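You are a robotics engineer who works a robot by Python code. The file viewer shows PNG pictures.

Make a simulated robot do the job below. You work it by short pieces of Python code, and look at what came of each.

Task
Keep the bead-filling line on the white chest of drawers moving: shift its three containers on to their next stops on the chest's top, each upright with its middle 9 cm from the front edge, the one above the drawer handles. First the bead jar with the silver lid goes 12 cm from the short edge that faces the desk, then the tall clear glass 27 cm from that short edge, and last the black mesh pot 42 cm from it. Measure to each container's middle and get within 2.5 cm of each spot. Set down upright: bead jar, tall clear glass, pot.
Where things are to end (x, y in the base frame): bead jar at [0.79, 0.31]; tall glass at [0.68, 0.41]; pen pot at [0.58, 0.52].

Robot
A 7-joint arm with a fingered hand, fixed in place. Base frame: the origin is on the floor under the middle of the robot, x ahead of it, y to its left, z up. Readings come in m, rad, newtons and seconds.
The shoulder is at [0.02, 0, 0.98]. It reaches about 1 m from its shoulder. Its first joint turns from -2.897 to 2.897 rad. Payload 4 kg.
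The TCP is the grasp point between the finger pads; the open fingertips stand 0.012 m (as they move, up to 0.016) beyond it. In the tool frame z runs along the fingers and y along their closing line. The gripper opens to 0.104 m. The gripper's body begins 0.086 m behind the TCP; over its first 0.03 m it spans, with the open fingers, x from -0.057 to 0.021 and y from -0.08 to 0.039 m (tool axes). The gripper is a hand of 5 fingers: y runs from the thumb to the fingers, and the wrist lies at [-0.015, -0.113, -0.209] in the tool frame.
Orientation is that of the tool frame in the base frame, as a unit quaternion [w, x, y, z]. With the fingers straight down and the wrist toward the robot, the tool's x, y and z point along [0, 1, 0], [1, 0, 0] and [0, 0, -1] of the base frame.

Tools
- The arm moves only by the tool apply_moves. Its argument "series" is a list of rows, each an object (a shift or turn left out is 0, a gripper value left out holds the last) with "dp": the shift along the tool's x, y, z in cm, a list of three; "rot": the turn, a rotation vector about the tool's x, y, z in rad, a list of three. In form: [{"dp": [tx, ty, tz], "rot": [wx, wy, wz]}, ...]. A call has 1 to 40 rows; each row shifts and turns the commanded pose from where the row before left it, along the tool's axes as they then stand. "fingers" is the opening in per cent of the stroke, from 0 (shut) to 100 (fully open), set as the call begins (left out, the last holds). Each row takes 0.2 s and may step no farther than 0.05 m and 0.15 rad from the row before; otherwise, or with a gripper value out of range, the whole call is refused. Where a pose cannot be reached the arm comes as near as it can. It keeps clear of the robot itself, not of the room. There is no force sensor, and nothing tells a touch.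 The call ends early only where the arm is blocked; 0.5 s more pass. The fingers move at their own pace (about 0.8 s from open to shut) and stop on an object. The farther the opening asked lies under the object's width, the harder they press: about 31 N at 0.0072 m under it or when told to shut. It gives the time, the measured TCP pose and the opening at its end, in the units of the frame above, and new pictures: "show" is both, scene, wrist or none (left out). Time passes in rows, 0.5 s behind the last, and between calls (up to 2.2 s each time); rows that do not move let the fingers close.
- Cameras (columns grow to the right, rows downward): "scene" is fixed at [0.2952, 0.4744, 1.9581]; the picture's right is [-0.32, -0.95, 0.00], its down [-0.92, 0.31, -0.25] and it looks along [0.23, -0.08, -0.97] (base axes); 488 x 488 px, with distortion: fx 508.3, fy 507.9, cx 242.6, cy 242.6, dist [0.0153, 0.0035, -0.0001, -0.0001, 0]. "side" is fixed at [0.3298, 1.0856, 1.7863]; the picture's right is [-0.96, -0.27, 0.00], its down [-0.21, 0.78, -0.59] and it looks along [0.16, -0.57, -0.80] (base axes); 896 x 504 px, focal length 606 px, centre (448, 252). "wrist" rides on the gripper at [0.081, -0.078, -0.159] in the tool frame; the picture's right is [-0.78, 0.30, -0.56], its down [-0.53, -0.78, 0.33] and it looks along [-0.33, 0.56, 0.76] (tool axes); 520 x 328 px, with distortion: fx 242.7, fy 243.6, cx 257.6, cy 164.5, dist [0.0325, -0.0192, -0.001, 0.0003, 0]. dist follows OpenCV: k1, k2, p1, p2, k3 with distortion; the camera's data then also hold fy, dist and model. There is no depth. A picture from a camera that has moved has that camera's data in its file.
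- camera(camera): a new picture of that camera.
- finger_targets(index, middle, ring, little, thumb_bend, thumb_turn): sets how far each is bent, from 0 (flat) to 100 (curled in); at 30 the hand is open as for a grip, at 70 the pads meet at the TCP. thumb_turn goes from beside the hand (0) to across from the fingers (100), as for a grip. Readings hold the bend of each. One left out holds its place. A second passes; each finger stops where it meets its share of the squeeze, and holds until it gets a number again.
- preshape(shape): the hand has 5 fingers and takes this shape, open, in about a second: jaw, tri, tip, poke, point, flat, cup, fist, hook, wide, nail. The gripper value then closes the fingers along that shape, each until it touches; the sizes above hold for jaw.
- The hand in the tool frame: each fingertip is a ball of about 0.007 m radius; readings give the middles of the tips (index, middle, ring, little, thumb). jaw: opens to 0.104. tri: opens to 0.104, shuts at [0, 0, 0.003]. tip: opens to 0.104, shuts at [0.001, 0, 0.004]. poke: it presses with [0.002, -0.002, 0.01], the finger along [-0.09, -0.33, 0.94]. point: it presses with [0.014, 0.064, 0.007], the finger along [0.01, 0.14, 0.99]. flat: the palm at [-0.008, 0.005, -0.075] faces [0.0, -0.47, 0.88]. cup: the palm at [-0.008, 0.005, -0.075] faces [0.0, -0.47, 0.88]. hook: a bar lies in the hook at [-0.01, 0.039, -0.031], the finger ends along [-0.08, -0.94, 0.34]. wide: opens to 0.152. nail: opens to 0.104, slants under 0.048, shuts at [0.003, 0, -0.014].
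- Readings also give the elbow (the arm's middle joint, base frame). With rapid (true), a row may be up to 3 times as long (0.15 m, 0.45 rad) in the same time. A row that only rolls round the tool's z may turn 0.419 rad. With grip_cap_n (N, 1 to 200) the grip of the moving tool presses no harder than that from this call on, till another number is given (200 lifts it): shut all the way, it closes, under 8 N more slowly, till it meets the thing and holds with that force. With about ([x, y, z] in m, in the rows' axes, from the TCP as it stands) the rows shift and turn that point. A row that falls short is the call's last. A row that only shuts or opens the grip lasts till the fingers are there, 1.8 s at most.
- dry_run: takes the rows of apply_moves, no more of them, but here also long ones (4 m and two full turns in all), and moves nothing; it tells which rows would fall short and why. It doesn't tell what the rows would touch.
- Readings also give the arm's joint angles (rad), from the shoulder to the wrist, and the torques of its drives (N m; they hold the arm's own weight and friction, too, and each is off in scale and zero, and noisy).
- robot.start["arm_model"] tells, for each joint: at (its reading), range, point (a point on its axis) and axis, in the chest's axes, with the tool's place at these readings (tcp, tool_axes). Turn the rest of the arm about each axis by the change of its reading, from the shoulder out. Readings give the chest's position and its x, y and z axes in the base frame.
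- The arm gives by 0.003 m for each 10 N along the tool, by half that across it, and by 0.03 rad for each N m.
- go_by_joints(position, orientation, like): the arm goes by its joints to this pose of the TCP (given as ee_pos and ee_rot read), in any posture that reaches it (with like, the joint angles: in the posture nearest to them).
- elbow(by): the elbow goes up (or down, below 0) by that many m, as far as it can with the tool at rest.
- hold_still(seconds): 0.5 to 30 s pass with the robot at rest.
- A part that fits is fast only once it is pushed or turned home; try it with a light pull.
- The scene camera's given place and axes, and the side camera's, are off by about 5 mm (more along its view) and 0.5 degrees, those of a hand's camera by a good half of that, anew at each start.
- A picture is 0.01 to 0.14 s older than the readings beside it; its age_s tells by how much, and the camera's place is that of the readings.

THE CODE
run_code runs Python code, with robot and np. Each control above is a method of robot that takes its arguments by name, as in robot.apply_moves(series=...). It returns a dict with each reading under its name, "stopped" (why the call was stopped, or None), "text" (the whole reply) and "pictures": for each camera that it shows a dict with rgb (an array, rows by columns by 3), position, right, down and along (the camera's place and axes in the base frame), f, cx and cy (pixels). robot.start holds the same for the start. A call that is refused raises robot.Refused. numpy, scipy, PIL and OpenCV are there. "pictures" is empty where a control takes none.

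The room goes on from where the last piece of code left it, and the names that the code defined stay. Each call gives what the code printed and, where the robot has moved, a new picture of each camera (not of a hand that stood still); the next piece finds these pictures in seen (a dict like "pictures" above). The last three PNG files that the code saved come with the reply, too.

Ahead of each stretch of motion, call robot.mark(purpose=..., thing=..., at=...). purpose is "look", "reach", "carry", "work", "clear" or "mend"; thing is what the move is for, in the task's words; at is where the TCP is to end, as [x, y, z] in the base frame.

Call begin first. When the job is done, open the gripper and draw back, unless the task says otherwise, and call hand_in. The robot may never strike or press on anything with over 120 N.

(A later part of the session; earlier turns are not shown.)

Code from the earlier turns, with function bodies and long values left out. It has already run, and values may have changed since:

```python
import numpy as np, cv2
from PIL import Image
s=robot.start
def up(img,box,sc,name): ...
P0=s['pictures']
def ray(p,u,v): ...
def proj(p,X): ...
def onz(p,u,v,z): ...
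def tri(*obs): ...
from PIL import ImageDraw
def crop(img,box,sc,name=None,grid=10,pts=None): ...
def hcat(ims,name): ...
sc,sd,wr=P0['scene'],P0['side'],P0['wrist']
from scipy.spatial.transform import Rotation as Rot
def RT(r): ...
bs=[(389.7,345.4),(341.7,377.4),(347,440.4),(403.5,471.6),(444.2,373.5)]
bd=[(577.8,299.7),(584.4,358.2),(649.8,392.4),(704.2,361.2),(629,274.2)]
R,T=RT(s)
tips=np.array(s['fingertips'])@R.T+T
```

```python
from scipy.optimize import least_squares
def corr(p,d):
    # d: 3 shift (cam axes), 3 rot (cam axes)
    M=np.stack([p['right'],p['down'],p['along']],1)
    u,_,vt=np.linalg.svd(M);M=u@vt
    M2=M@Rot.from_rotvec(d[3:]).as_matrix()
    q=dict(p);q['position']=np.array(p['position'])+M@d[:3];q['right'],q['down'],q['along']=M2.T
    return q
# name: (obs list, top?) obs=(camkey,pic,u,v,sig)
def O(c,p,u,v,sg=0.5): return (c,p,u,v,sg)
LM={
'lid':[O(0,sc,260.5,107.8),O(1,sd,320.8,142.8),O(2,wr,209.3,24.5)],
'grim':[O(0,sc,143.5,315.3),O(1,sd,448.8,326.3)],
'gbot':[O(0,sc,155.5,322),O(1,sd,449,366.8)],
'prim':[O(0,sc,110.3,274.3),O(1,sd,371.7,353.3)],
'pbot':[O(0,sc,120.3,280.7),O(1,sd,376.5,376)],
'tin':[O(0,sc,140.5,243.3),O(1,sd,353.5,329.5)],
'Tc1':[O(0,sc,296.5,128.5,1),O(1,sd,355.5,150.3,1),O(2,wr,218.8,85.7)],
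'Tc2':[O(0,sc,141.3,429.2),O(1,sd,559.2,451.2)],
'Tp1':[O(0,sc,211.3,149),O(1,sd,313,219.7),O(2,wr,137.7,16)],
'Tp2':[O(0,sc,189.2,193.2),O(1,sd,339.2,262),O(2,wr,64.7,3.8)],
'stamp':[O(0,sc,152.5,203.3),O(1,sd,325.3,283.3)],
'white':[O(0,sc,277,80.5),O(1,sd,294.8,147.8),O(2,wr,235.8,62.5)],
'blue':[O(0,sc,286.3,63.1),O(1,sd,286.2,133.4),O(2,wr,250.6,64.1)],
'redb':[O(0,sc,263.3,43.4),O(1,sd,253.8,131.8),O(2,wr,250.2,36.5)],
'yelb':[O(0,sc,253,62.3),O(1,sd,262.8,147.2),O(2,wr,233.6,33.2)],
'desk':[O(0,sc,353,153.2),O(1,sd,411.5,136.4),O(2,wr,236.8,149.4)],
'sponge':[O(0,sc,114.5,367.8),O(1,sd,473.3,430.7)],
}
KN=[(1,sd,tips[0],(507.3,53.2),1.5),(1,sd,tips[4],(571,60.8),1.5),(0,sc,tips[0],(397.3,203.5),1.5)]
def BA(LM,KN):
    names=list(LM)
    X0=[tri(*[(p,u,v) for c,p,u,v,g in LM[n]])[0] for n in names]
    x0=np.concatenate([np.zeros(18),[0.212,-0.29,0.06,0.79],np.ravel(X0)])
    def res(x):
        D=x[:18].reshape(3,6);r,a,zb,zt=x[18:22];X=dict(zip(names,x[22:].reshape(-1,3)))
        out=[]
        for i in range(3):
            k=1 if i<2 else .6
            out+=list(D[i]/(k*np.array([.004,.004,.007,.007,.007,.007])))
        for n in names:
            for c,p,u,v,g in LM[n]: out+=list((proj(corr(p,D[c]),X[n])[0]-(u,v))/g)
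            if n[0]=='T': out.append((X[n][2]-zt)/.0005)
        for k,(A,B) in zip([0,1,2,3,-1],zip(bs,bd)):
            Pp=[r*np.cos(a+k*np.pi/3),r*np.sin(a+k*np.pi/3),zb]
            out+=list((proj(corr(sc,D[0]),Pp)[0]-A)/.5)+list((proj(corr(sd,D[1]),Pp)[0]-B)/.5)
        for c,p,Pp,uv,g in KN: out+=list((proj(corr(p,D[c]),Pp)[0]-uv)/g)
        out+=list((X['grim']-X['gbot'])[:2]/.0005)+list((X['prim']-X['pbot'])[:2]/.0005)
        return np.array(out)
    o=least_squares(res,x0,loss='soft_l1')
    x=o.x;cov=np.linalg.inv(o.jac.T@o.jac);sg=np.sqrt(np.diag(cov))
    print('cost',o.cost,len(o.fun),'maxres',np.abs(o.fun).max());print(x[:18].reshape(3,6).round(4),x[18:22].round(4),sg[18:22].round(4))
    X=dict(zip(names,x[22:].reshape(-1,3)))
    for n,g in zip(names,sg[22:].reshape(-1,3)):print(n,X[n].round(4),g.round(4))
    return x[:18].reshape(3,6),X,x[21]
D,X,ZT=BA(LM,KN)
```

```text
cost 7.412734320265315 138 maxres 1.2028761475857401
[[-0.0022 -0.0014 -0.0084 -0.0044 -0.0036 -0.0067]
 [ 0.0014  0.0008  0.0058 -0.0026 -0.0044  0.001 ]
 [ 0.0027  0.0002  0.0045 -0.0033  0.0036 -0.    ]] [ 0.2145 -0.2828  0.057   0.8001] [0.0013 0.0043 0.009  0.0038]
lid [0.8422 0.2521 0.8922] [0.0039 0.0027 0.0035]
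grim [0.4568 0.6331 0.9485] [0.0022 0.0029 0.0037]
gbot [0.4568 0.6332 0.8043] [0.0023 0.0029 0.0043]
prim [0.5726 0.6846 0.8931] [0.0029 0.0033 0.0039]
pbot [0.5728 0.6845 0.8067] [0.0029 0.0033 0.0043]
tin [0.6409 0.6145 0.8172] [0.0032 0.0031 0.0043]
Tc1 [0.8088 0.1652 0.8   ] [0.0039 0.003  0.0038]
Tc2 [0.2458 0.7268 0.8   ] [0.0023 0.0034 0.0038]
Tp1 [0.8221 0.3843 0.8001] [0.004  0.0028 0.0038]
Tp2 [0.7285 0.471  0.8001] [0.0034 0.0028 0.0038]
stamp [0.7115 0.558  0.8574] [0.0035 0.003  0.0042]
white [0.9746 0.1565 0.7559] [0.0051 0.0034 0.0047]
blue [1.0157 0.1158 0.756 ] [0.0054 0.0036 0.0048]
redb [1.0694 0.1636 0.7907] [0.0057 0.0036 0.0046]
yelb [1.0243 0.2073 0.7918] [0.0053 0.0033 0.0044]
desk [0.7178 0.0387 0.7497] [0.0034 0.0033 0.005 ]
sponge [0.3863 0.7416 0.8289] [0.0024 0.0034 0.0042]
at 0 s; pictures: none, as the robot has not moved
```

```python
SC,SD,WR=corr(sc,D[0]),corr(sd,D[1]),corr(wr,D[2])
C0=X['Tc1'].copy();eu=X['Tc2']-X['Tc1'];eu[2]=0;eu/=np.linalg.norm(eu);ev=np.array([eu[1],-eu[0],0])
def uv(P):P=np.array(P);return np.array([(P-C0)@eu,(P-C0)@ev,P[2]]).round(4)
print(eu,ev)
for n in['lid','grim','prim','tin','stamp','sponge','Tp1','Tp2']:print(n,uv(X[n]))
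for u in(.12,.27,.42):print(C0+u*eu+.09*ev)
print('back corner',uv(onz(SC,124,50,.8)),uv(onz(SD,206,448,.8)))
for z in(1.2,1.3,1.4,1.5,1.55):
    print(z,'side',uv(onz(SD,163,0,z)),uv(onz(SD,351,363,z)),uv(onz(SD,0,443,z)),'scene',uv(onz(SC,0,82,z)),uv(onz(SC,62,0,z)))
def circ(c,r,z,n=48):
    t=np.linspace(0,2*np.pi,n,endpoint=False);return np.stack([c[0]+r*np.cos(t),c[1]+r*np.sin(t),z+0*t],1)
J=X['lid'];G=X['grim'];Pt=X['prim']
def mod(p):
    return [(proj(p,circ(J,.0225,J[2])),'red'),(proj(p,circ(J,.0225,J[2]-.016)),'yellow'),(proj(p,circ(J,.027,.803)),'lime'),(proj(p,circ(J,.027,.86)),'cyan'),
     (proj(p,circ(G,.0315,G[2])),'red'),(proj(p,circ(G,.029,.80)),'lime'),(proj(p,circ(Pt,.041,Pt[2])),'red'),(proj(p,circ(Pt,.041,.80)),'lime'),(proj(p,circ(X['tin'],.029,X['tin'][2])),'red')]
hcat([crop(sc['rgb'],(235,85,305,150),8,pts=mod(SC)),crop(sd['rgb'],(300,125,370,190),8,pts=mod(SD)),crop(wr['rgb'],(170,5,230,100),7,pts=mod(WR))],'a.png')
hcat([crop(sc['rgb'],(80,220,180,345),7,pts=mod(SC)),crop(sd['rgb'],(330,295,480,410),6,pts=mod(SD))],'b.png')
crop(sc['rgb'],(0,0,200,260),4,'c.png',grid=20)
```

```text
[-0.70796648  0.70624604  0.        ] [0.70624604 0.70796648 0.        ]
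lid [0.0377 0.0852 0.8922]
grim [0.5797 0.0827 0.9485]
prim [0.534  0.201  0.8931]
tin [0.4361 0.1995 0.8172]
stamp [0.3462 0.2094 0.8574]
sponge [0.7062 0.1098 0.8289]
Tp1 [0.1453 0.1646 0.8001]
Tp2 [0.2728 0.1598 0.8001]
[0.78736013 0.3136579  0.80000449]
[0.68116516 0.4195948  0.80000449]
[0.57497019 0.52553171 0.80000449]
back corner [-2.000e-04  4.962e-01  8.000e-01] [0.5077 0.4964 0.8   ]
1.2 side [-0.0958  0.264   1.2   ] [0.6902 0.2625 1.2   ] [0.5998 0.5933 1.2   ] scene [0.3463 0.4327 1.2   ] [0.1622 0.4232 1.2   ]
1.3 side [0.0906 0.2721 1.3   ] [0.7414 0.2708 1.3   ] [0.6665 0.5447 1.3   ] scene [0.3773 0.3577 1.3   ] [0.2172 0.3495 1.3   ]
1.4 side [0.277  0.2801 1.4   ] [0.7925 0.2791 1.4   ] [0.7332 0.4961 1.4   ] scene [0.4082 0.2827 1.4   ] [0.2721 0.2757 1.4   ]
1.5 side [0.4634 0.2882 1.5   ] [0.8436 0.2874 1.5   ] [0.7999 0.4475 1.5   ] scene [0.4392 0.2077 1.5   ] [0.3271 0.202  1.5   ]
1.55 side [0.5566 0.2922 1.55  ] [0.8692 0.2916 1.55  ] [0.8332 0.4232 1.55  ] scene [0.4546 0.1702 1.55  ] [0.3546 0.1651 1.55  ]
at 0 s; pictures: a.png, b.png, c.png
```

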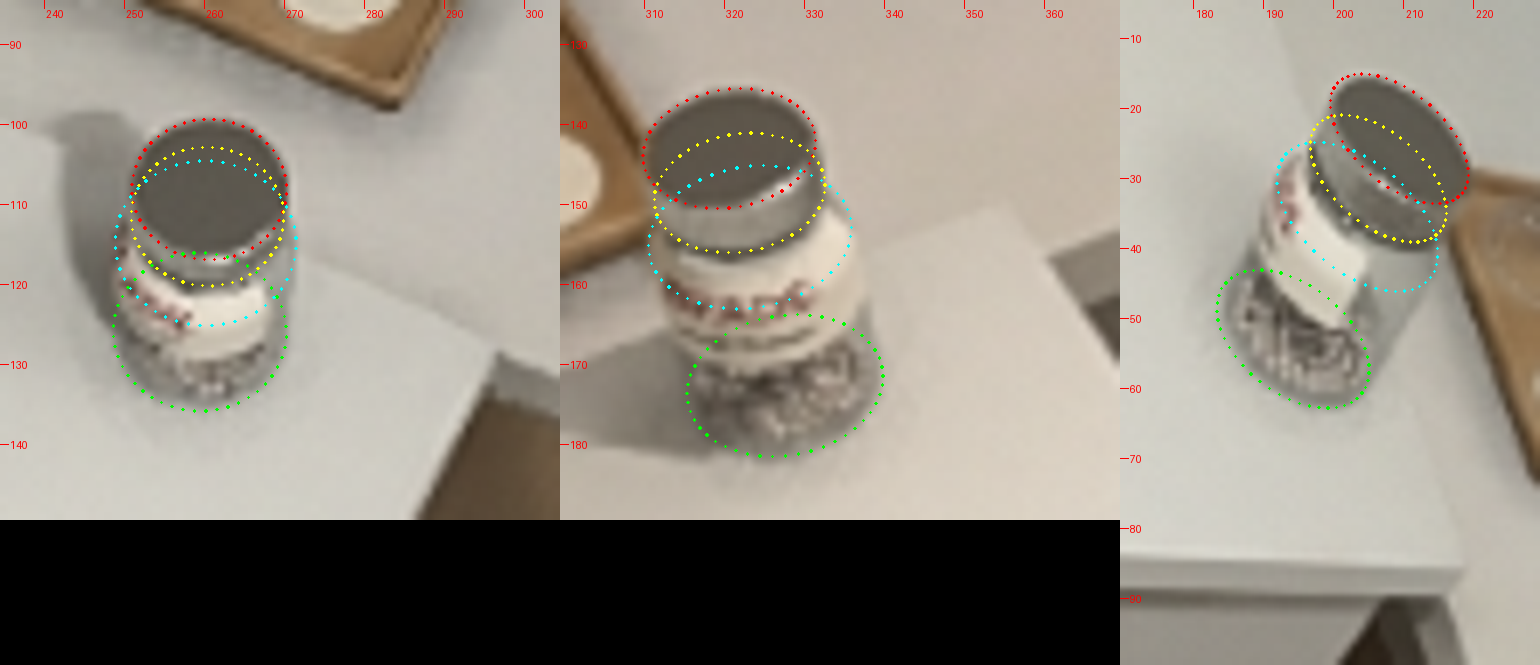

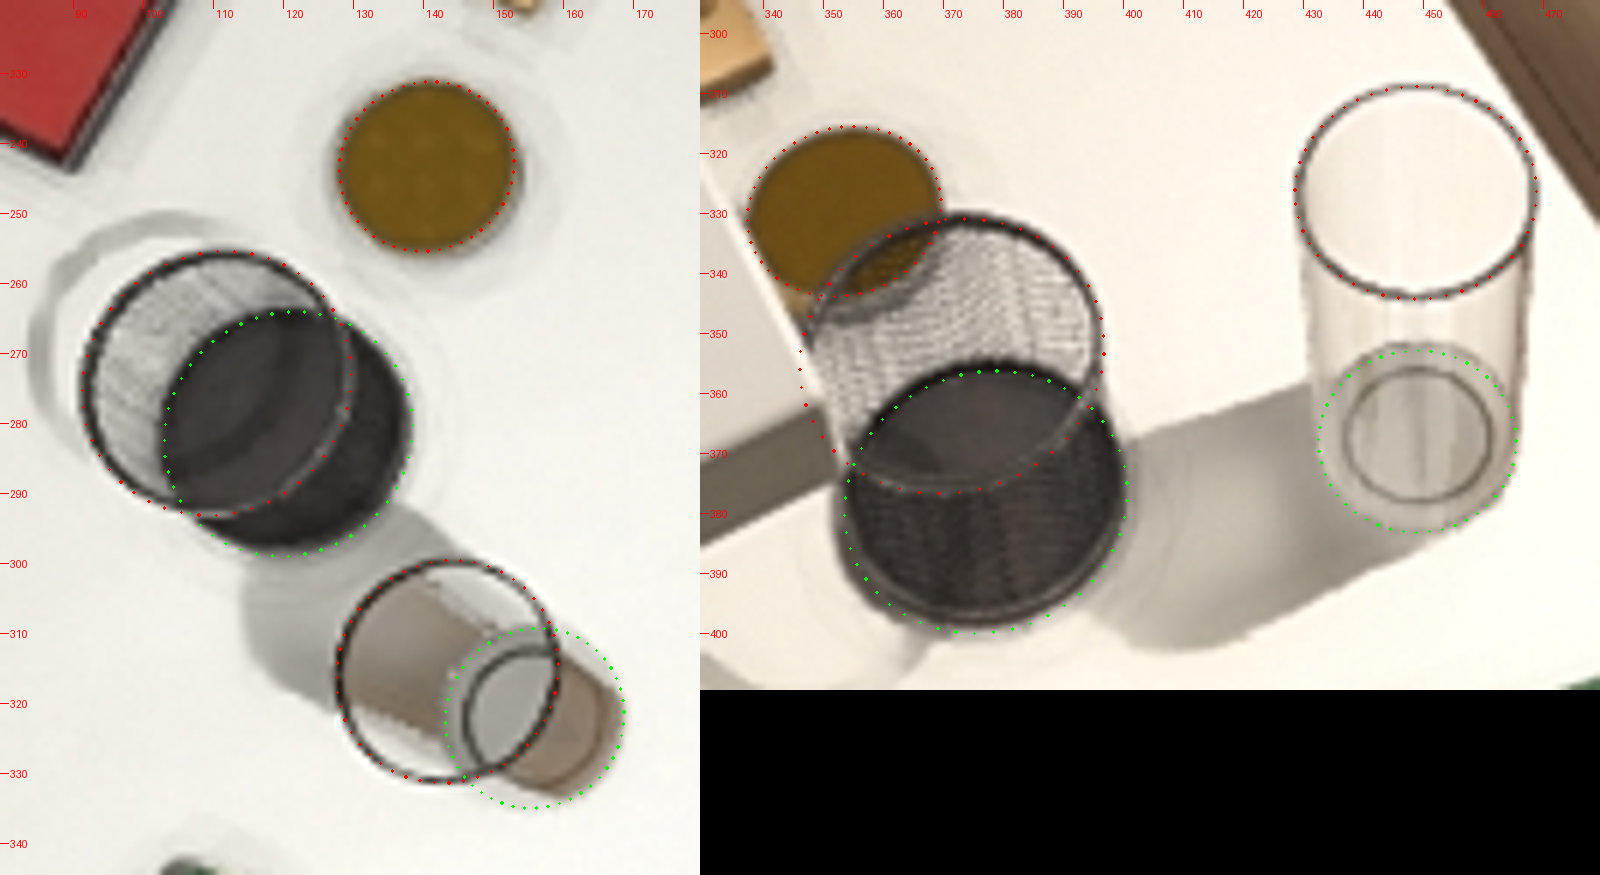

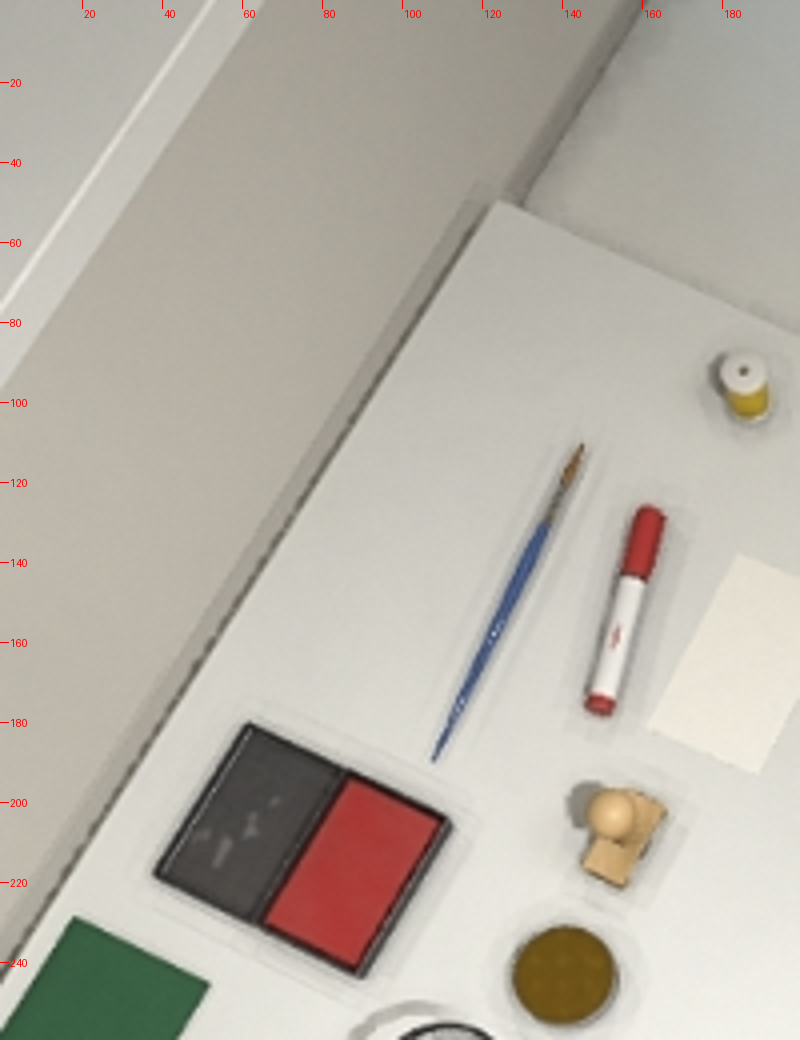

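```python
# hand profile in tool y,z
ys=np.arange(-.12,.10,.00025);zs=np.arange(-.13,.03,.00025)
YY,ZZ=np.meshgrid(ys,zs)
Pw=np.stack([0.005+0*YY,YY,ZZ],-1).reshape(-1,3)@R.T+T
m=proj(SD,Pw).reshape(*YY.shape,2).astype(np.float32)
im=cv2.remap(sd['rgb'],m[...,0],m[...,1],cv2.INTER_CUBIC)
im=np.clip((im/255.)**.6*255,0,255).astype(np.uint8)
I=Image.fromarray(im);d=ImageDraw.Draw(I)
for y in np.arange(-.12,.1,.02):
    x=(y+.12)/.00025;d.line([(x,0),(x,I.height)],fill=(255,255,0));d.text((x+2,2),'%.2f'%y)
for z in np.arange(-.12,.03,.02):
    x=(z+.13)/.00025;d.line([(0,x),(I.width,x)],fill=(255,255,0));d.text((2,x+2),'%.2f'%z)
I.save('a.png')
AM=s['arm_model'];CH=np.array([0,0,.981])
q0=np.array(AM['at']);PT=np.array(AM['point'])+CH;AX=np.array(AM['axis']);RG=np.array(AM['range'])
def fk(q):
    Rr=np.eye(3);t=np.zeros(3);pts=[]
    for i in range(7):
        pts.append(Rr@PT[i]+t)
        Ri=Rot.from_rotvec(AX[i]/np.linalg.norm(AX[i])*(q[i]-q0[i])).as_matrix()
        t=t+Rr@(PT[i]-Ri@PT[i]);Rr=Rr@Ri
    return Rr@np.array(AM['tool_axes']).T,Rr@(np.array(AM['tcp'])+CH)+t,np.array(pts)
def ik(Rg,Tg,qi):
    def f(q):
        Rr,t,_=fk(q);return np.concatenate([(t-Tg)*100,Rot.from_matrix(Rg.T@Rr).as_rotvec()*30,(q-qi)*.1])
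    o=least_squares(f,np.clip(qi,RG[:,0]+1e-3,RG[:,1]-1e-3),bounds=(RG[:,0],RG[:,1]));return o.x,np.linalg.norm(o.fun[:6])
def ori(yaw,pitch):
    a,p=np.radians([yaw,pitch]);f=np.array([np.cos(a),np.sin(a),0]);up_=np.array([0,0,1.])
    z=f*np.cos(p)-up_*np.sin(p);x=f*np.sin(p)+up_*np.cos(p)
    return np.stack([x,np.cross(z,x),z],1)
for nm,Pp,yaw,pit in[('jar',[.842,.252,.848],50,40),('jar',[.842,.252,.848],45,35),('jarT',[.788,.31,.848],50,40),('glass',[.457,.633,.89],75,25),('glassT',[.682,.414,.89],60,25),('pot',[.573,.6845,.86],80,35),('potT',[.576,.521,.86],70,35)]:
    Rg=ori(yaw,pit);q,e=ik(Rg,np.array(Pp),q0);pts=fk(q)[2]
    print(nm,q.round(2),round(e,3),'elbow',pts[3].round(2),'wrist',uv(pts[5]),'ang',np.linalg.norm(Rot.from_matrix(R.T@Rg).as_rotvec()).round(2))
```

```text
jar [ 2.35 -1.37  1.96  1.06  1.85  0.41  0.34] 0.001 elbow [0.28 0.26 1.06] wrist [ 0.1362 -0.0941  0.971 ] ang 1.1
jar [ 2.3  -1.42  1.9   1.1   1.97  0.35  0.4 ] 0.002 elbow [0.27 0.28 1.04] wrist [ 0.1514 -0.0949  0.9557] ang 1.22
jarT [ 2.16 -1.36  1.92  1.21  1.85  0.37  0.4 ] 0.001 elbow [0.23 0.31 1.06] wrist [ 0.2154 -0.0911  0.971 ] ang 1.1
glass [ 1.68 -0.94  2.51  1.53  0.63 -0.34  1.33] 0.002 elbow [0.05 0.31 1.2 ] wrist [ 0.58   -0.1436  0.9649] ang 1.16
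glassT [-0.08  1.01  0.77  1.5   0.57 -0.7   0.27] 0.001 elbow [0.34 0.02 1.18] wrist [ 0.3245 -0.1319  0.9649] ang 1.24
pot [ 1.78 -1.37  2.    1.    1.78  0.3   0.48] 0.001 elbow [0.1  0.36 1.06] wrist [ 0.5236 -0.0113  0.9677] ang 0.97
potT [ 1.97 -0.92  2.57  1.52  0.25 -0.23  1.48] 0.004 elbow [0.14 0.28 1.21] wrist [ 0.4431 -0.1235  0.9677] ang 1.02
at 0 s; pictures: a.png
```

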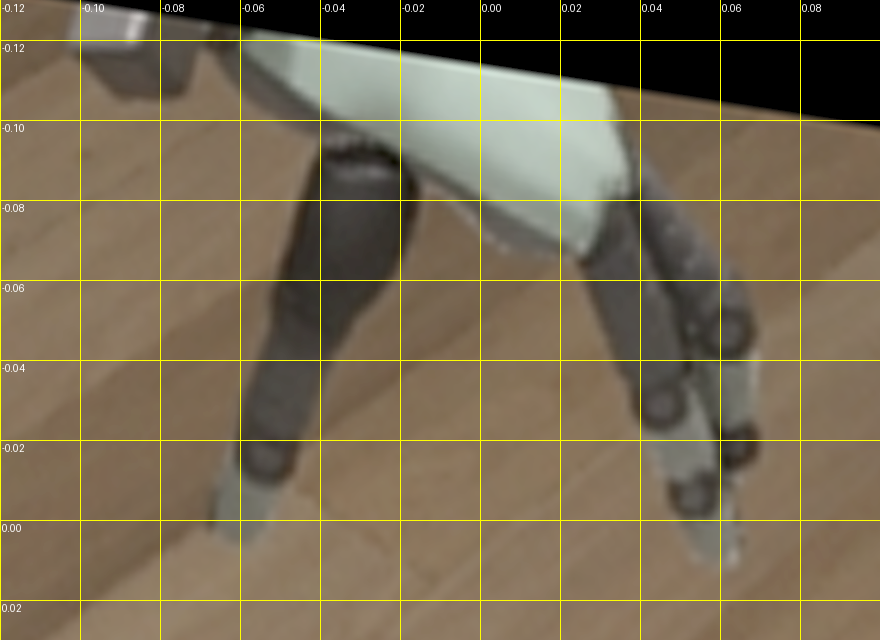

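```python
cmdR,cmdT=RT(s)
def rows_from(poses,R0=None,T0=None):
    Rp,Tp=(cmdR,cmdT) if R0 is None else (R0,T0)
    out=[]
    for Rn,Tn in poses:
        out.append({'dp':[float(a) for a in (Rp.T@(np.array(Tn)-Tp)*100)],'rot':[float(a) for a in Rot.from_matrix(Rp.T@Rn).as_rotvec()]})
        Rp,Tp=Rn,np.array(Tn)
    return out
A=np.array
for yj,pj,yg,pg,yp,pp in[(45,45,65,35,70,30),(35,45,55,40,60,35)]:
    seq=[(ori(yj,pj),A([.78,.19,.94])),(ori(yj,pj),A([.842,.252,.848])),(ori(yj,pj),A([.788,.31,.848])),(ori(yj,pj),A([.72,.24,.94])),
     (ori(yg,pg),A([.42,.53,.97])),(ori(yg,pg),A([.457,.633,.90])),(ori(yg-10,pg),A([.682,.414,.90])),(ori(yg-10,pg),A([.63,.33,.96])),
     (ori(yp,pp),A([.53,.58,.93])),(ori(yp,pp),A([.573,.6845,.87])),(ori(yp,pp),A([.576,.521,.87]))]
    r=robot.dry_run(series=rows_from(seq));print(r['text']);print([k for k in r])
```

```text
every row is in reach
fingertips at the last pose, as now bent (base frame): [[0.632, 0.507, 0.874], [0.631, 0.5, 0.858], [0.627, 0.488, 0.846], [0.617, 0.467, 0.842], [0.521, 0.544, 0.869]]
['stopped', 'text', 'every row is in reach', 'fingertips at the last pose, as now bent (base frame)', 'pictures']
every row is in reach
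fingertips at the last pose, as now bent (base frame): [[0.629, 0.498, 0.873], [0.625, 0.49, 0.859], [0.619, 0.478, 0.847], [0.605, 0.458, 0.846], [0.526, 0.553, 0.869]]
['stopped', 'text', 'every row is in reach', 'fingertips at the last pose, as now bent (base frame)', 'pictures']
at 0 s; pictures: scene, wrist, side
```

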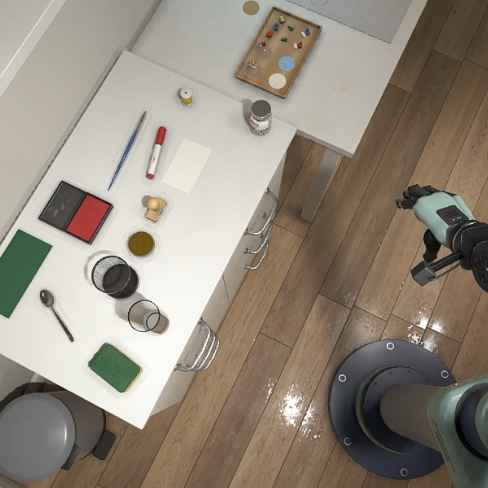

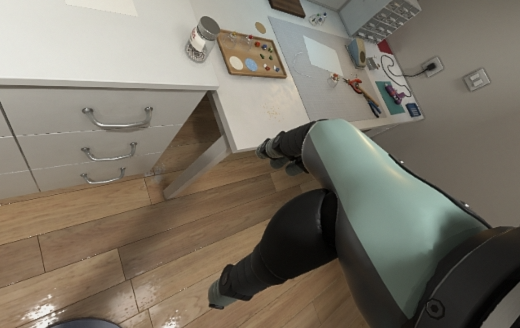

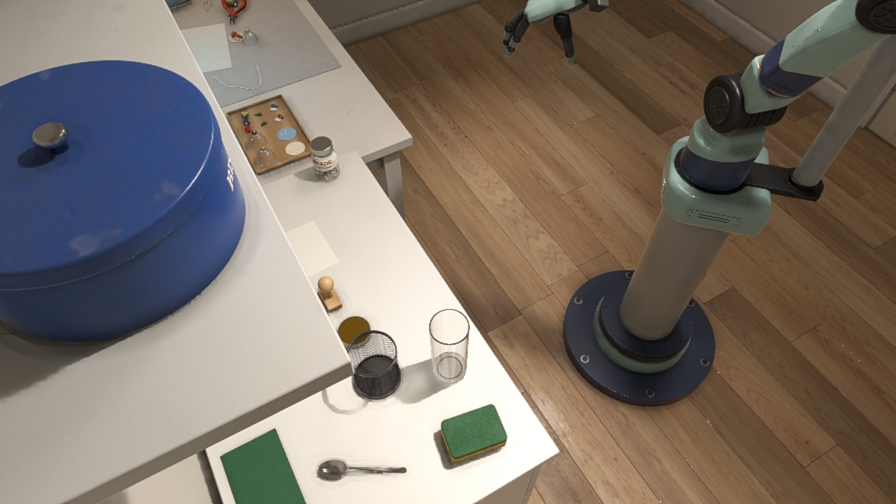

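```python
from scipy.spatial.transform import Slerp
from scipy.special import comb
def bez(ctrl,n=400):
    ctrl=np.array(ctrl,float);k=len(ctrl)-1;t=np.linspace(0,1,n)[:,None]
    return sum(comb(k,i)*t**i*(1-t)**(k-i)*ctrl[i] for i in range(k+1))
def plan(curve,R1=None,n=10,rs=(0,1),R0=None):
    R0=cmdR if R0 is None else R0
    R1=R0 if R1 is None else R1
    L=np.concatenate([[0],np.cumsum(np.linalg.norm(np.diff(curve,axis=0),axis=1))])
    sl=Slerp([0,1],Rot.from_matrix([R0,R1]));out=[]
    for i in range(1,n+1):
        t=i/n;a=0.5*(10*t**3-15*t**4+6*t**5)+0.5*(3*t*t-2*t**3)
        Pp=np.array([np.interp(a*L[-1],L,curve[:,k]) for k in range(3)])
        b=np.clip((a-rs[0])/(rs[1]-rs[0]),0,1)
        if rs!=(0,1): b=3*b*b-2*b**3
        out.append((sl(b).as_matrix(),Pp))
    return out
def stats(poses):
    rows=rows_from(poses);print(len(rows),'rows; max step',max(np.linalg.norm(r['dp']) for r in rows).round(2),'cm',max(np.linalg.norm(r['rot']) for r in rows).round(3),'rad');return rows
def rep(r):
    Rm,Tm=RT(r)
    print('t',r['time_s'],'stopped',r['stopped'],'pos',r['ee_pos'],'err',(Tm-cmdT).round(4),'rot err',Rot.from_matrix(Rm@cmdR.T).as_rotvec().round(3),'w',r['gripper_width'])
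    print(' q',r['joint angles'],'tau',r['joint torques'],'elbow',r['elbow']);print(' bend',r['bend'],'tips',r['fingertips'])
def go(poses,**kw):
    global cmdR,cmdT,last
    rows=stats(poses)
    r=robot.apply_moves(series=rows,**kw);cmdR,cmdT=poses[-1][0],np.array(poses[-1][1]);last=r;rep(r);return r
Z=A([0,0,1.])
RJ=ori(45,42);fJ=A([np.cos(np.pi/4),np.sin(np.pi/4),0])
GJ=A([J[0],J[1],.848])+fJ*.001
pre=GJ-RJ[:,2]*.085
cv_=bez([cmdT,cmdT+A([.14,0,-.01]),pre-RJ[:,2]*.10,pre])
ps=plan(cv_,RJ,n=16,rs=(0,1))
print(robot.dry_run(series=stats(ps))['text'])
robot.mark(purpose='reach',thing='bead jar',at=[float(a) for a in GJ])
r=robot.preshape(shape='tri');print(r['text'])
r=go(ps,fingers=100)
```

```text
16 rows; max step 4.58 cm 0.118 rad
every row is in reach
fingertips at the last pose, as now bent (base frame): [[0.844, 0.173, 0.907], [0.837, 0.164, 0.894], [0.827, 0.154, 0.884], [0.808, 0.139, 0.885], [0.757, 0.252, 0.903]]
time_s: 0.9
ee_pos: [0.4267, 0.1127, 1.0908]
ee_rot: [0.0, 0.707, 0.707, 0.0]
gripper_width: 0.1022
shape: tri
bend: [31.0, 30.0, 92.0, 92.0, 30.0, 97.0]
fingertips: [[0.0081, 0.058, 0.0034], [-0.0094, 0.0597, 0.0045], [-0.0245, -0.0076, -0.0499], [-0.0358, -0.0086, -0.0546], [0.0, -0.0588, 0.0023]]
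joint angles: [1.063, -0.466, 1.004, 1.89, 0.494, 0.88, -0.175]
joint torques: [0.13, 4.34, -4.25, -9.7, 0.05, -1.03, 0.01]
elbow: [-0.0633, 0.1475, 1.3204]
chest position: [-0.0007, 0.0007, 0.981]
chest axes: [[1.0, 0.0, 0.0], [0.0, 1.0, 0.0], [0.0, 0.0, 1.0]]
16 rows; max step 4.58 cm 0.118 rad
t 4.5 stopped None pos [0.7974, 0.2086, 0.9049] err [-0.0009  0.0004  0.    ] rot err [ 0.    -0.004  0.005] w 0.1022
 q [2.323, -1.079, 2.149, 1.292, 1.541, 0.284, 0.34] tau [-0.87, 26.24, -9.24, -6.24, 0.18, -0.92, -0.09] elbow [0.2504, 0.2428, 1.1604]
 bend [31.0, 30.0, 95.0, 96.0, 30.0, 97.0] tips [[0.0081, 0.058, 0.0034], [-0.0094, 0.0597, 0.0045], [-0.0252, -0.0063, -0.0558], [-0.0364, -0.0088, -0.0616], [0.0002, -0.06, 0.0023]]
at 5 s; pictures: scene, wrist, side
```

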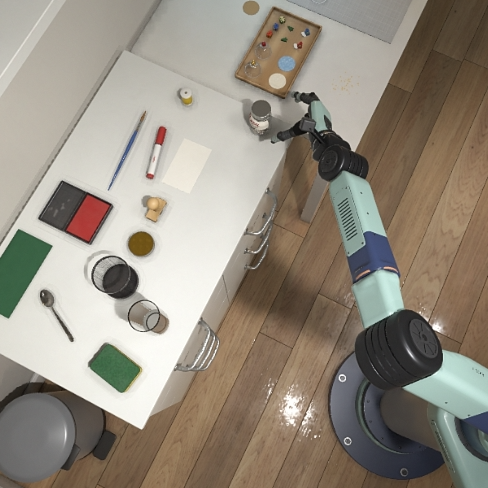

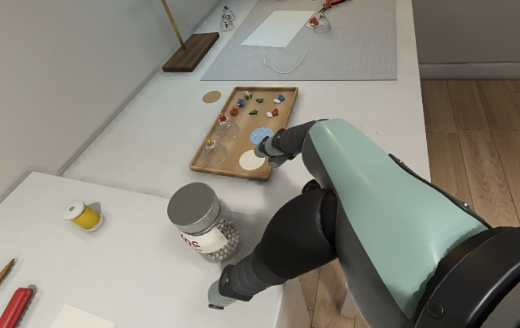

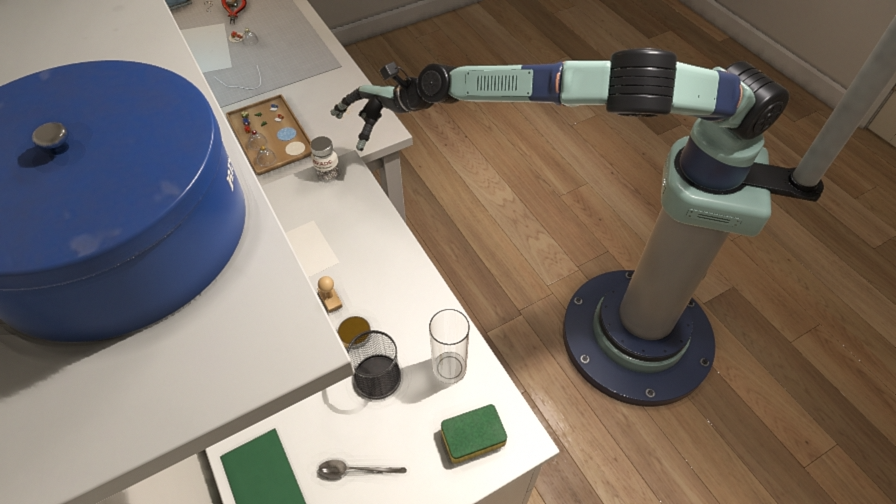

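```python
P1=dict(seen);w1=P1['wrist'];W1=corr(w1,D[2]);r1=last
R1_,T1_=RT(r1);tp1=A(r1['fingertips'])@R1_.T+T1_
hcat([crop(w1['rgb'],(150,170,270,290),7,pts=mod(W1)),crop(w1['rgb'],(185,75,310,190),7)],'a.png')
hcat([crop(P1['scene']['rgb'],(240,80,340,170),8,pts=[(proj(SC,tp1),'red')]),crop(P1['side']['rgb'],(305,70,425,190),7,pts=[(proj(SD,tp1),'red')])],'b.png')
crop(w1['rgb'],(0,150,130,328),6,'c.png')
print(proj(W1,[J,X['white'],X['blue'],X['redb'],X['yelb'],X['Tp1']]).round(1))
```

```text
[[188.6 203.4]
 [251.4 159.5]
 [261.  135.6]
 [221.9 117.9]
 [208.4 142. ]
 [114.1 324.7]]
at 5 s; pictures: a.png, b.png, c.png
```

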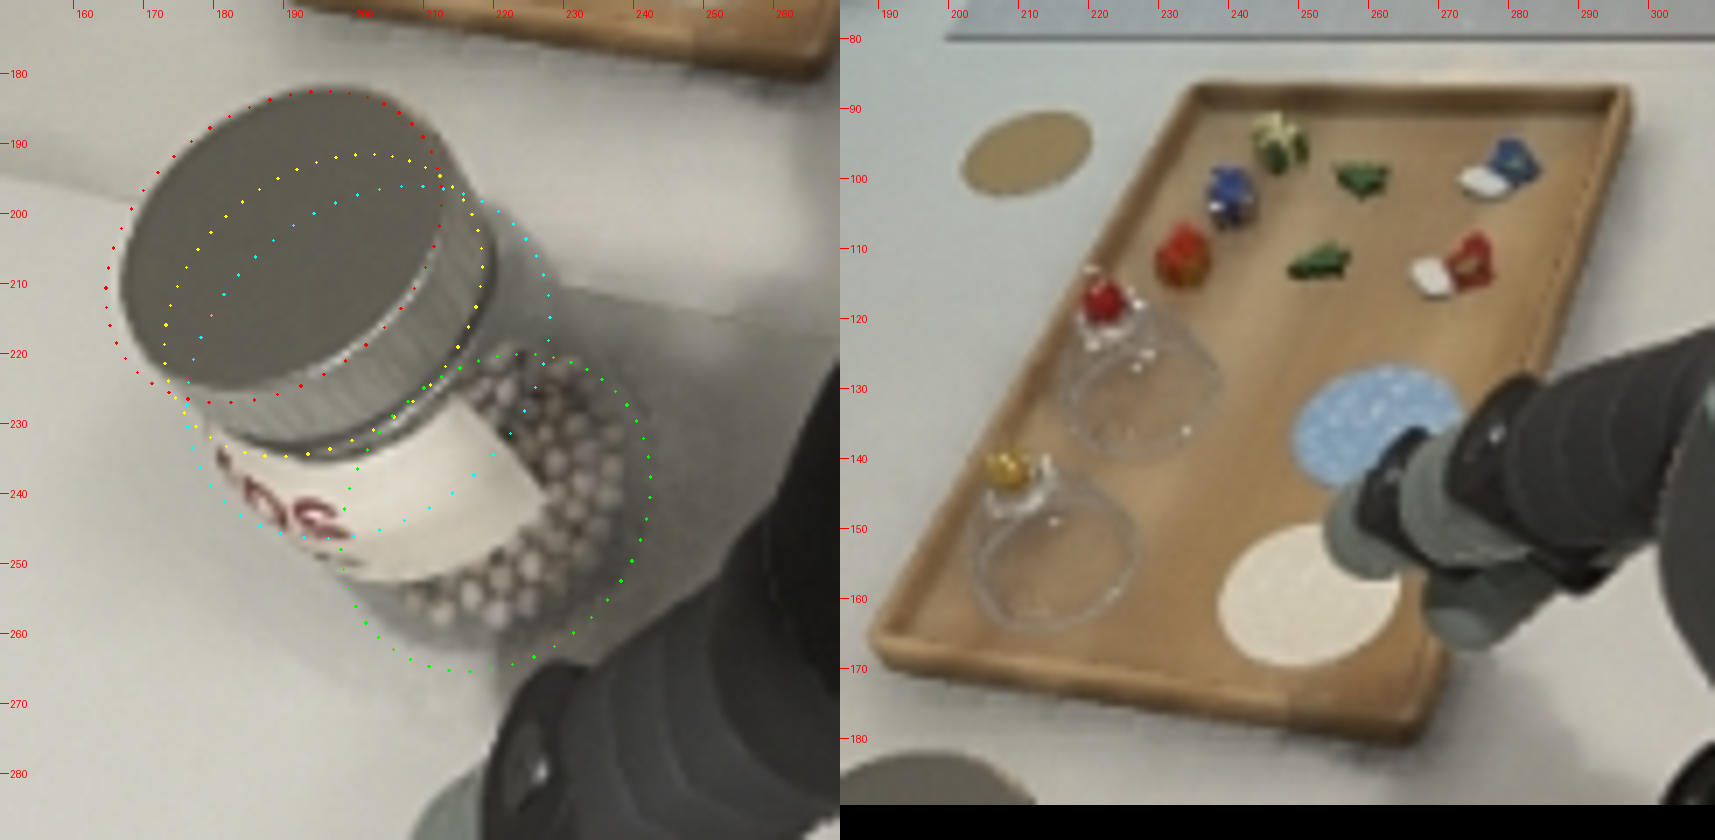

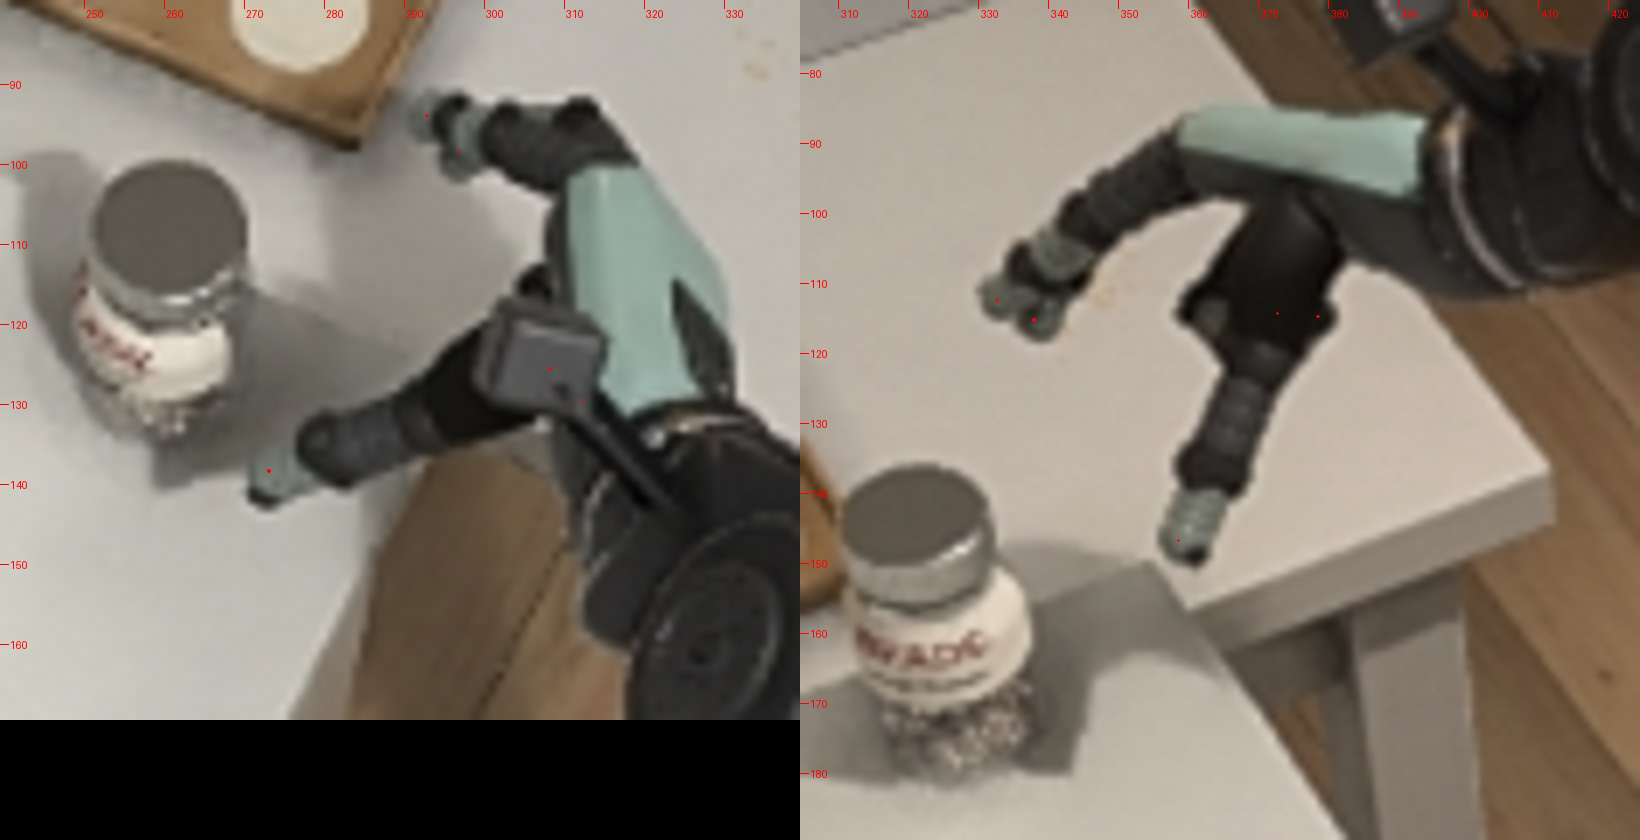

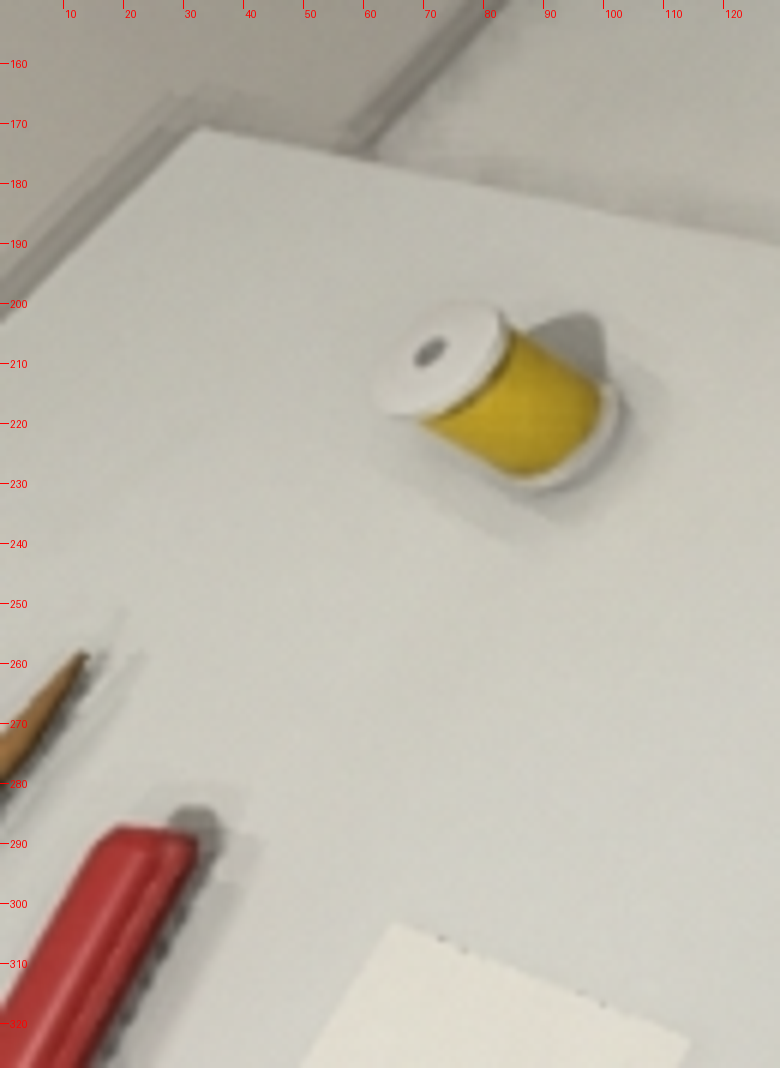

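```python
GJ=A([J[0]+.0003,J[1]-.0005,.846])-fJ*.001
r=go(plan(bez([cmdT,GJ]),n=7))
r=go([(cmdR,cmdT)],fingers=0,grip_cap_n=14)
```

```text
7 rows; max step 2.02 cm 0.0 rad
t 6.3 stopped None pos [0.8419, 0.2524, 0.8459] err [ 0.0001  0.0015 -0.0001] rot err [-0.004 -0.003  0.003] w 0.1022
 q [2.36, -1.316, 2.066, 1.037, 1.417, 0.309, 0.691] tau [0.45, 29.87, -9.5, -4.8, 0.12, -1.4, 0.0] elbow [0.2811, 0.2601, 1.0777]
 bend [31.0, 30.0, 95.0, 96.0, 30.0, 97.0] tips [[0.0081, 0.058, 0.0034], [-0.0094, 0.0597, 0.0045], [-0.0252, -0.0063, -0.0558], [-0.0364, -0.0088, -0.0616], [0.0002, -0.06, 0.0023]]
1 rows; max step 0.0 cm 0.0 rad
t 9.1 stopped None pos [0.8419, 0.2525, 0.8457] err [ 0.0001  0.0016 -0.0003] rot err [-0.004 -0.003  0.003] w 0.0469
 q [2.358, -1.316, 2.066, 1.037, 1.417, 0.307, 0.689] tau [0.51, 30.23, -9.58, -4.39, 0.02, -1.32, -0.07] elbow [0.2811, 0.2601, 1.0777]
 bend [52.0, 52.0, 100.0, 100.0, 52.0, 100.0] tips [[0.0093, 0.03, 0.0039], [-0.0084, 0.0311, 0.0034], [-0.0238, -0.0074, -0.0618], [-0.0361, -0.0079, -0.0678], [-0.0003, -0.0312, 0.0028]]
at 9 s; pictures: scene, wrist, side
```

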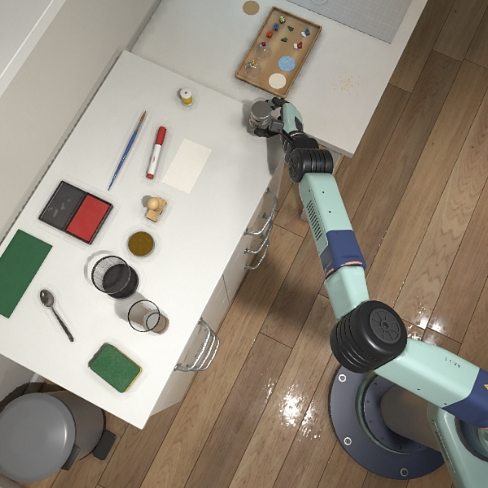

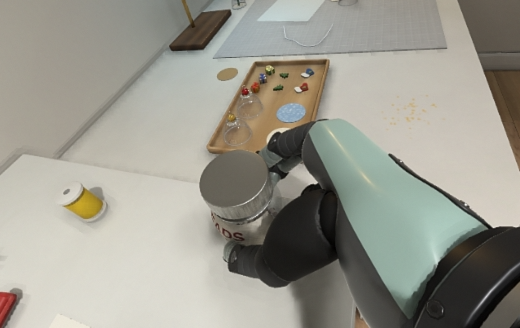

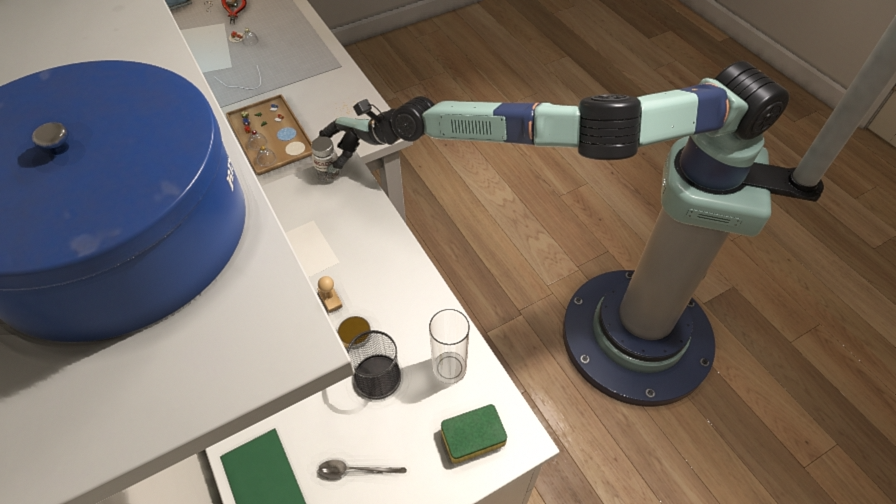

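```python
P2=dict(seen);r2=last
def views(P,boxes,name,modf=None,scs=(8,8,5)):
    cams=[SC,SD,corr(P['wrist'],D[2])]
    hcat([crop(P[k]['rgb'],b,q,pts=modf(c) if modf else None) for k,b,c,q in zip(['scene','side','wrist'],boxes,cams,scs) if b],name)
views(P2,[(235,85,305,150),(300,120,370,190),(180,130,300,290)],'a.png',mod)
```

```text
at 9 s; pictures: a.png
```

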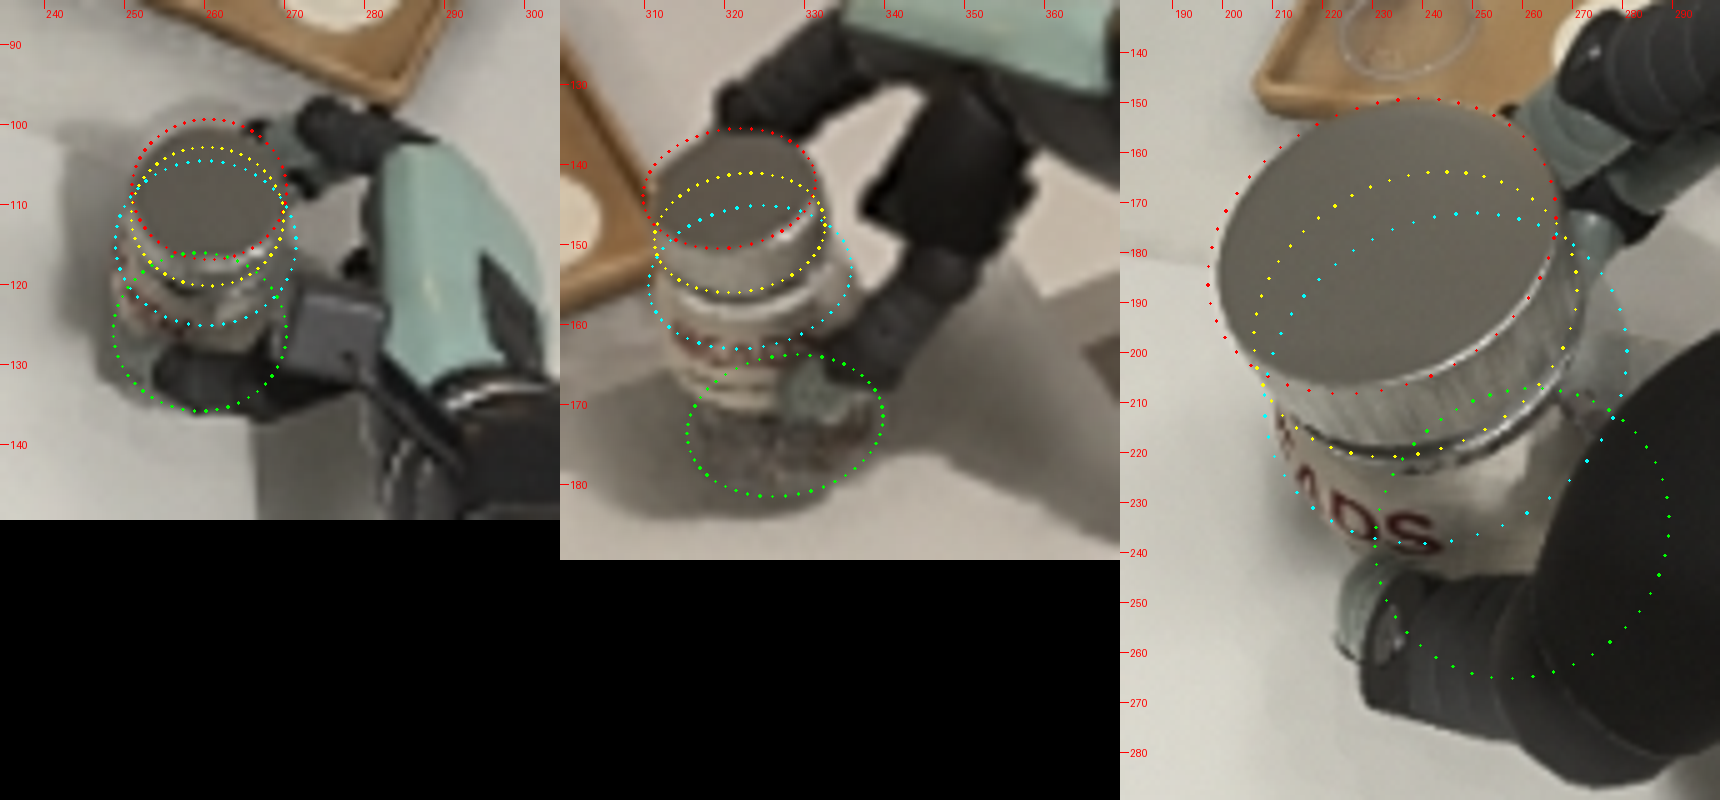

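```python
TJ=A([.788,.3115,0]);TG=A([.682,.4155,0]);TP=A([.5765,.522,0])
end=cmdT+A([TJ[0]-J[0],TJ[1]-J[1],-.0003])
robot.mark(purpose='carry',thing='bead jar',at=[float(a) for a in end])
cv_=bez([cmdT,cmdT+Z*.025,cmdT+Z*.04,end+Z*.04,end+Z*.025,end])
r=go(plan(cv_,n=13))
```

```text
13 rows; max step 1.56 cm 0.0 rad
t 12.2 stopped None pos [0.787, 0.3114, 0.8459] err [-0.0006  0.0011  0.0002] rot err [-0.004 -0.003  0.003] w 0.0458
 q [2.164, -1.306, 2.009, 1.18, 1.379, 0.286, 0.803] tau [0.1, 26.71, -9.71, -3.46, -0.22, -0.85, -0.05] elbow [0.2232, 0.3035, 1.0809]
 bend [53.0, 52.0, 100.0, 100.0, 52.0, 100.0] tips [[0.0085, 0.0295, 0.0032], [-0.01, 0.0309, 0.0041], [-0.0249, -0.0049, -0.0653], [-0.0371, -0.0057, -0.0695], [-0.0003, -0.0312, 0.0028]]
at 12 s; pictures: scene, wrist, side
```

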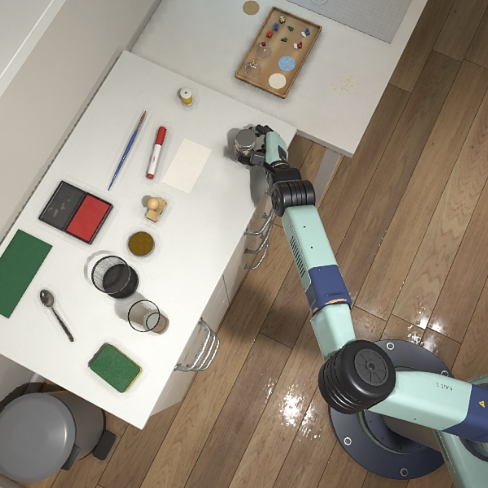

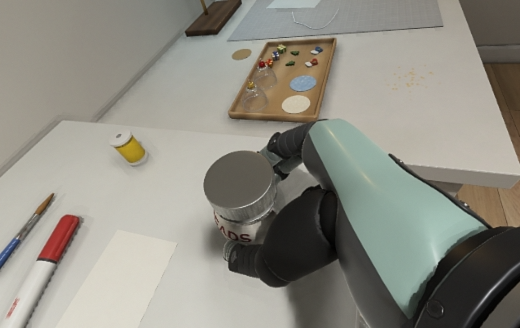

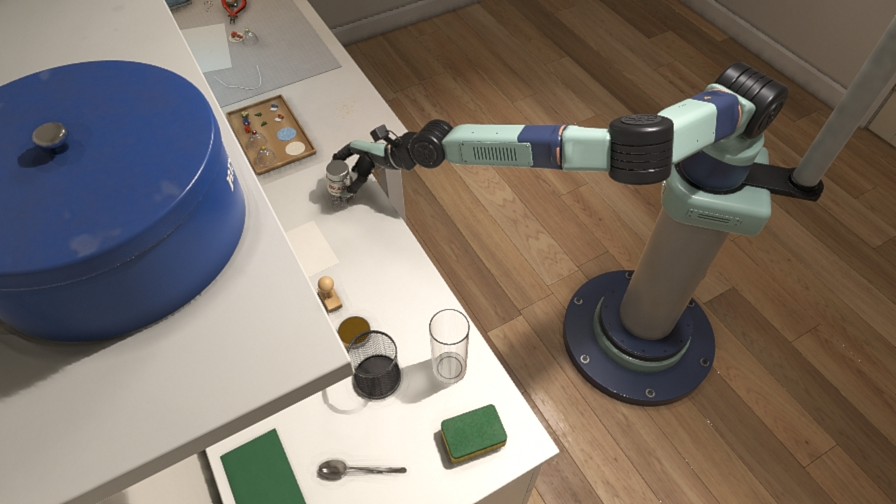

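```python
P3=dict(seen)
J0=J.copy();J=A([TJ[0],TJ[1],J0[2]])
views(P3,[(220,110,290,175),(310,145,380,215),(180,130,300,290)],'a.png',mod)
for yg,pg,yt in[(70,35,60),(65,40,55),(75,30,65),(60,35,55)]:
    q=A(last['joint angles'])
    for Rg,Pp in[(ori(yg,pg),[.457,.633,.905]),(ori(yt,pg),[.682,.415,.905])]:
        q,e=ik(Rg,A(Pp),q);print(yg,pg,q.round(2),fk(q)[2][3].round(2),uv(fk(q)[2][5]))
```

```text
70 35 [ 1.39 -1.21  1.92  1.44  1.35  0.2   0.95] [-0.04  0.35  1.12] [ 0.6064 -0.1282  1.0127]
70 35 [ 1.84 -1.36  1.73  1.44  2.14  0.53  0.25] [0.12 0.36 1.06] [ 0.3294 -0.1157  1.0127]
65 40 [ 1.35 -1.38  1.68  1.36  1.19  0.48  1.29] [-0.06  0.36  1.05] [ 0.6281 -0.1156  1.028 ]
65 40 [ 1.83 -1.32  1.75  1.39  1.73  0.47  0.59] [0.11 0.36 1.07] [ 0.3486 -0.0995  1.028 ]
75 30 [ 1.35 -1.41  1.71  1.5   2.13  0.4   0.43] [-0.06  0.37  1.04] [ 0.5836 -0.1373  0.9966]
75 30 [ 1.86 -1.47  1.64  1.48  2.44  0.68  0.11] [0.13 0.36 1.02] [ 0.3085 -0.1287  0.9966]
60 35 [ 1.32 -1.47  1.61  1.36  1.16  0.48  1.51] [-0.07  0.37  1.02] [ 0.6426 -0.1203  1.0127]
60 35 [ 1.8  -1.47  1.61  1.43  2.01  0.54  0.54] [0.11 0.37 1.02] [ 0.3469 -0.1095  1.0127]
at 12 s; pictures: a.png
```

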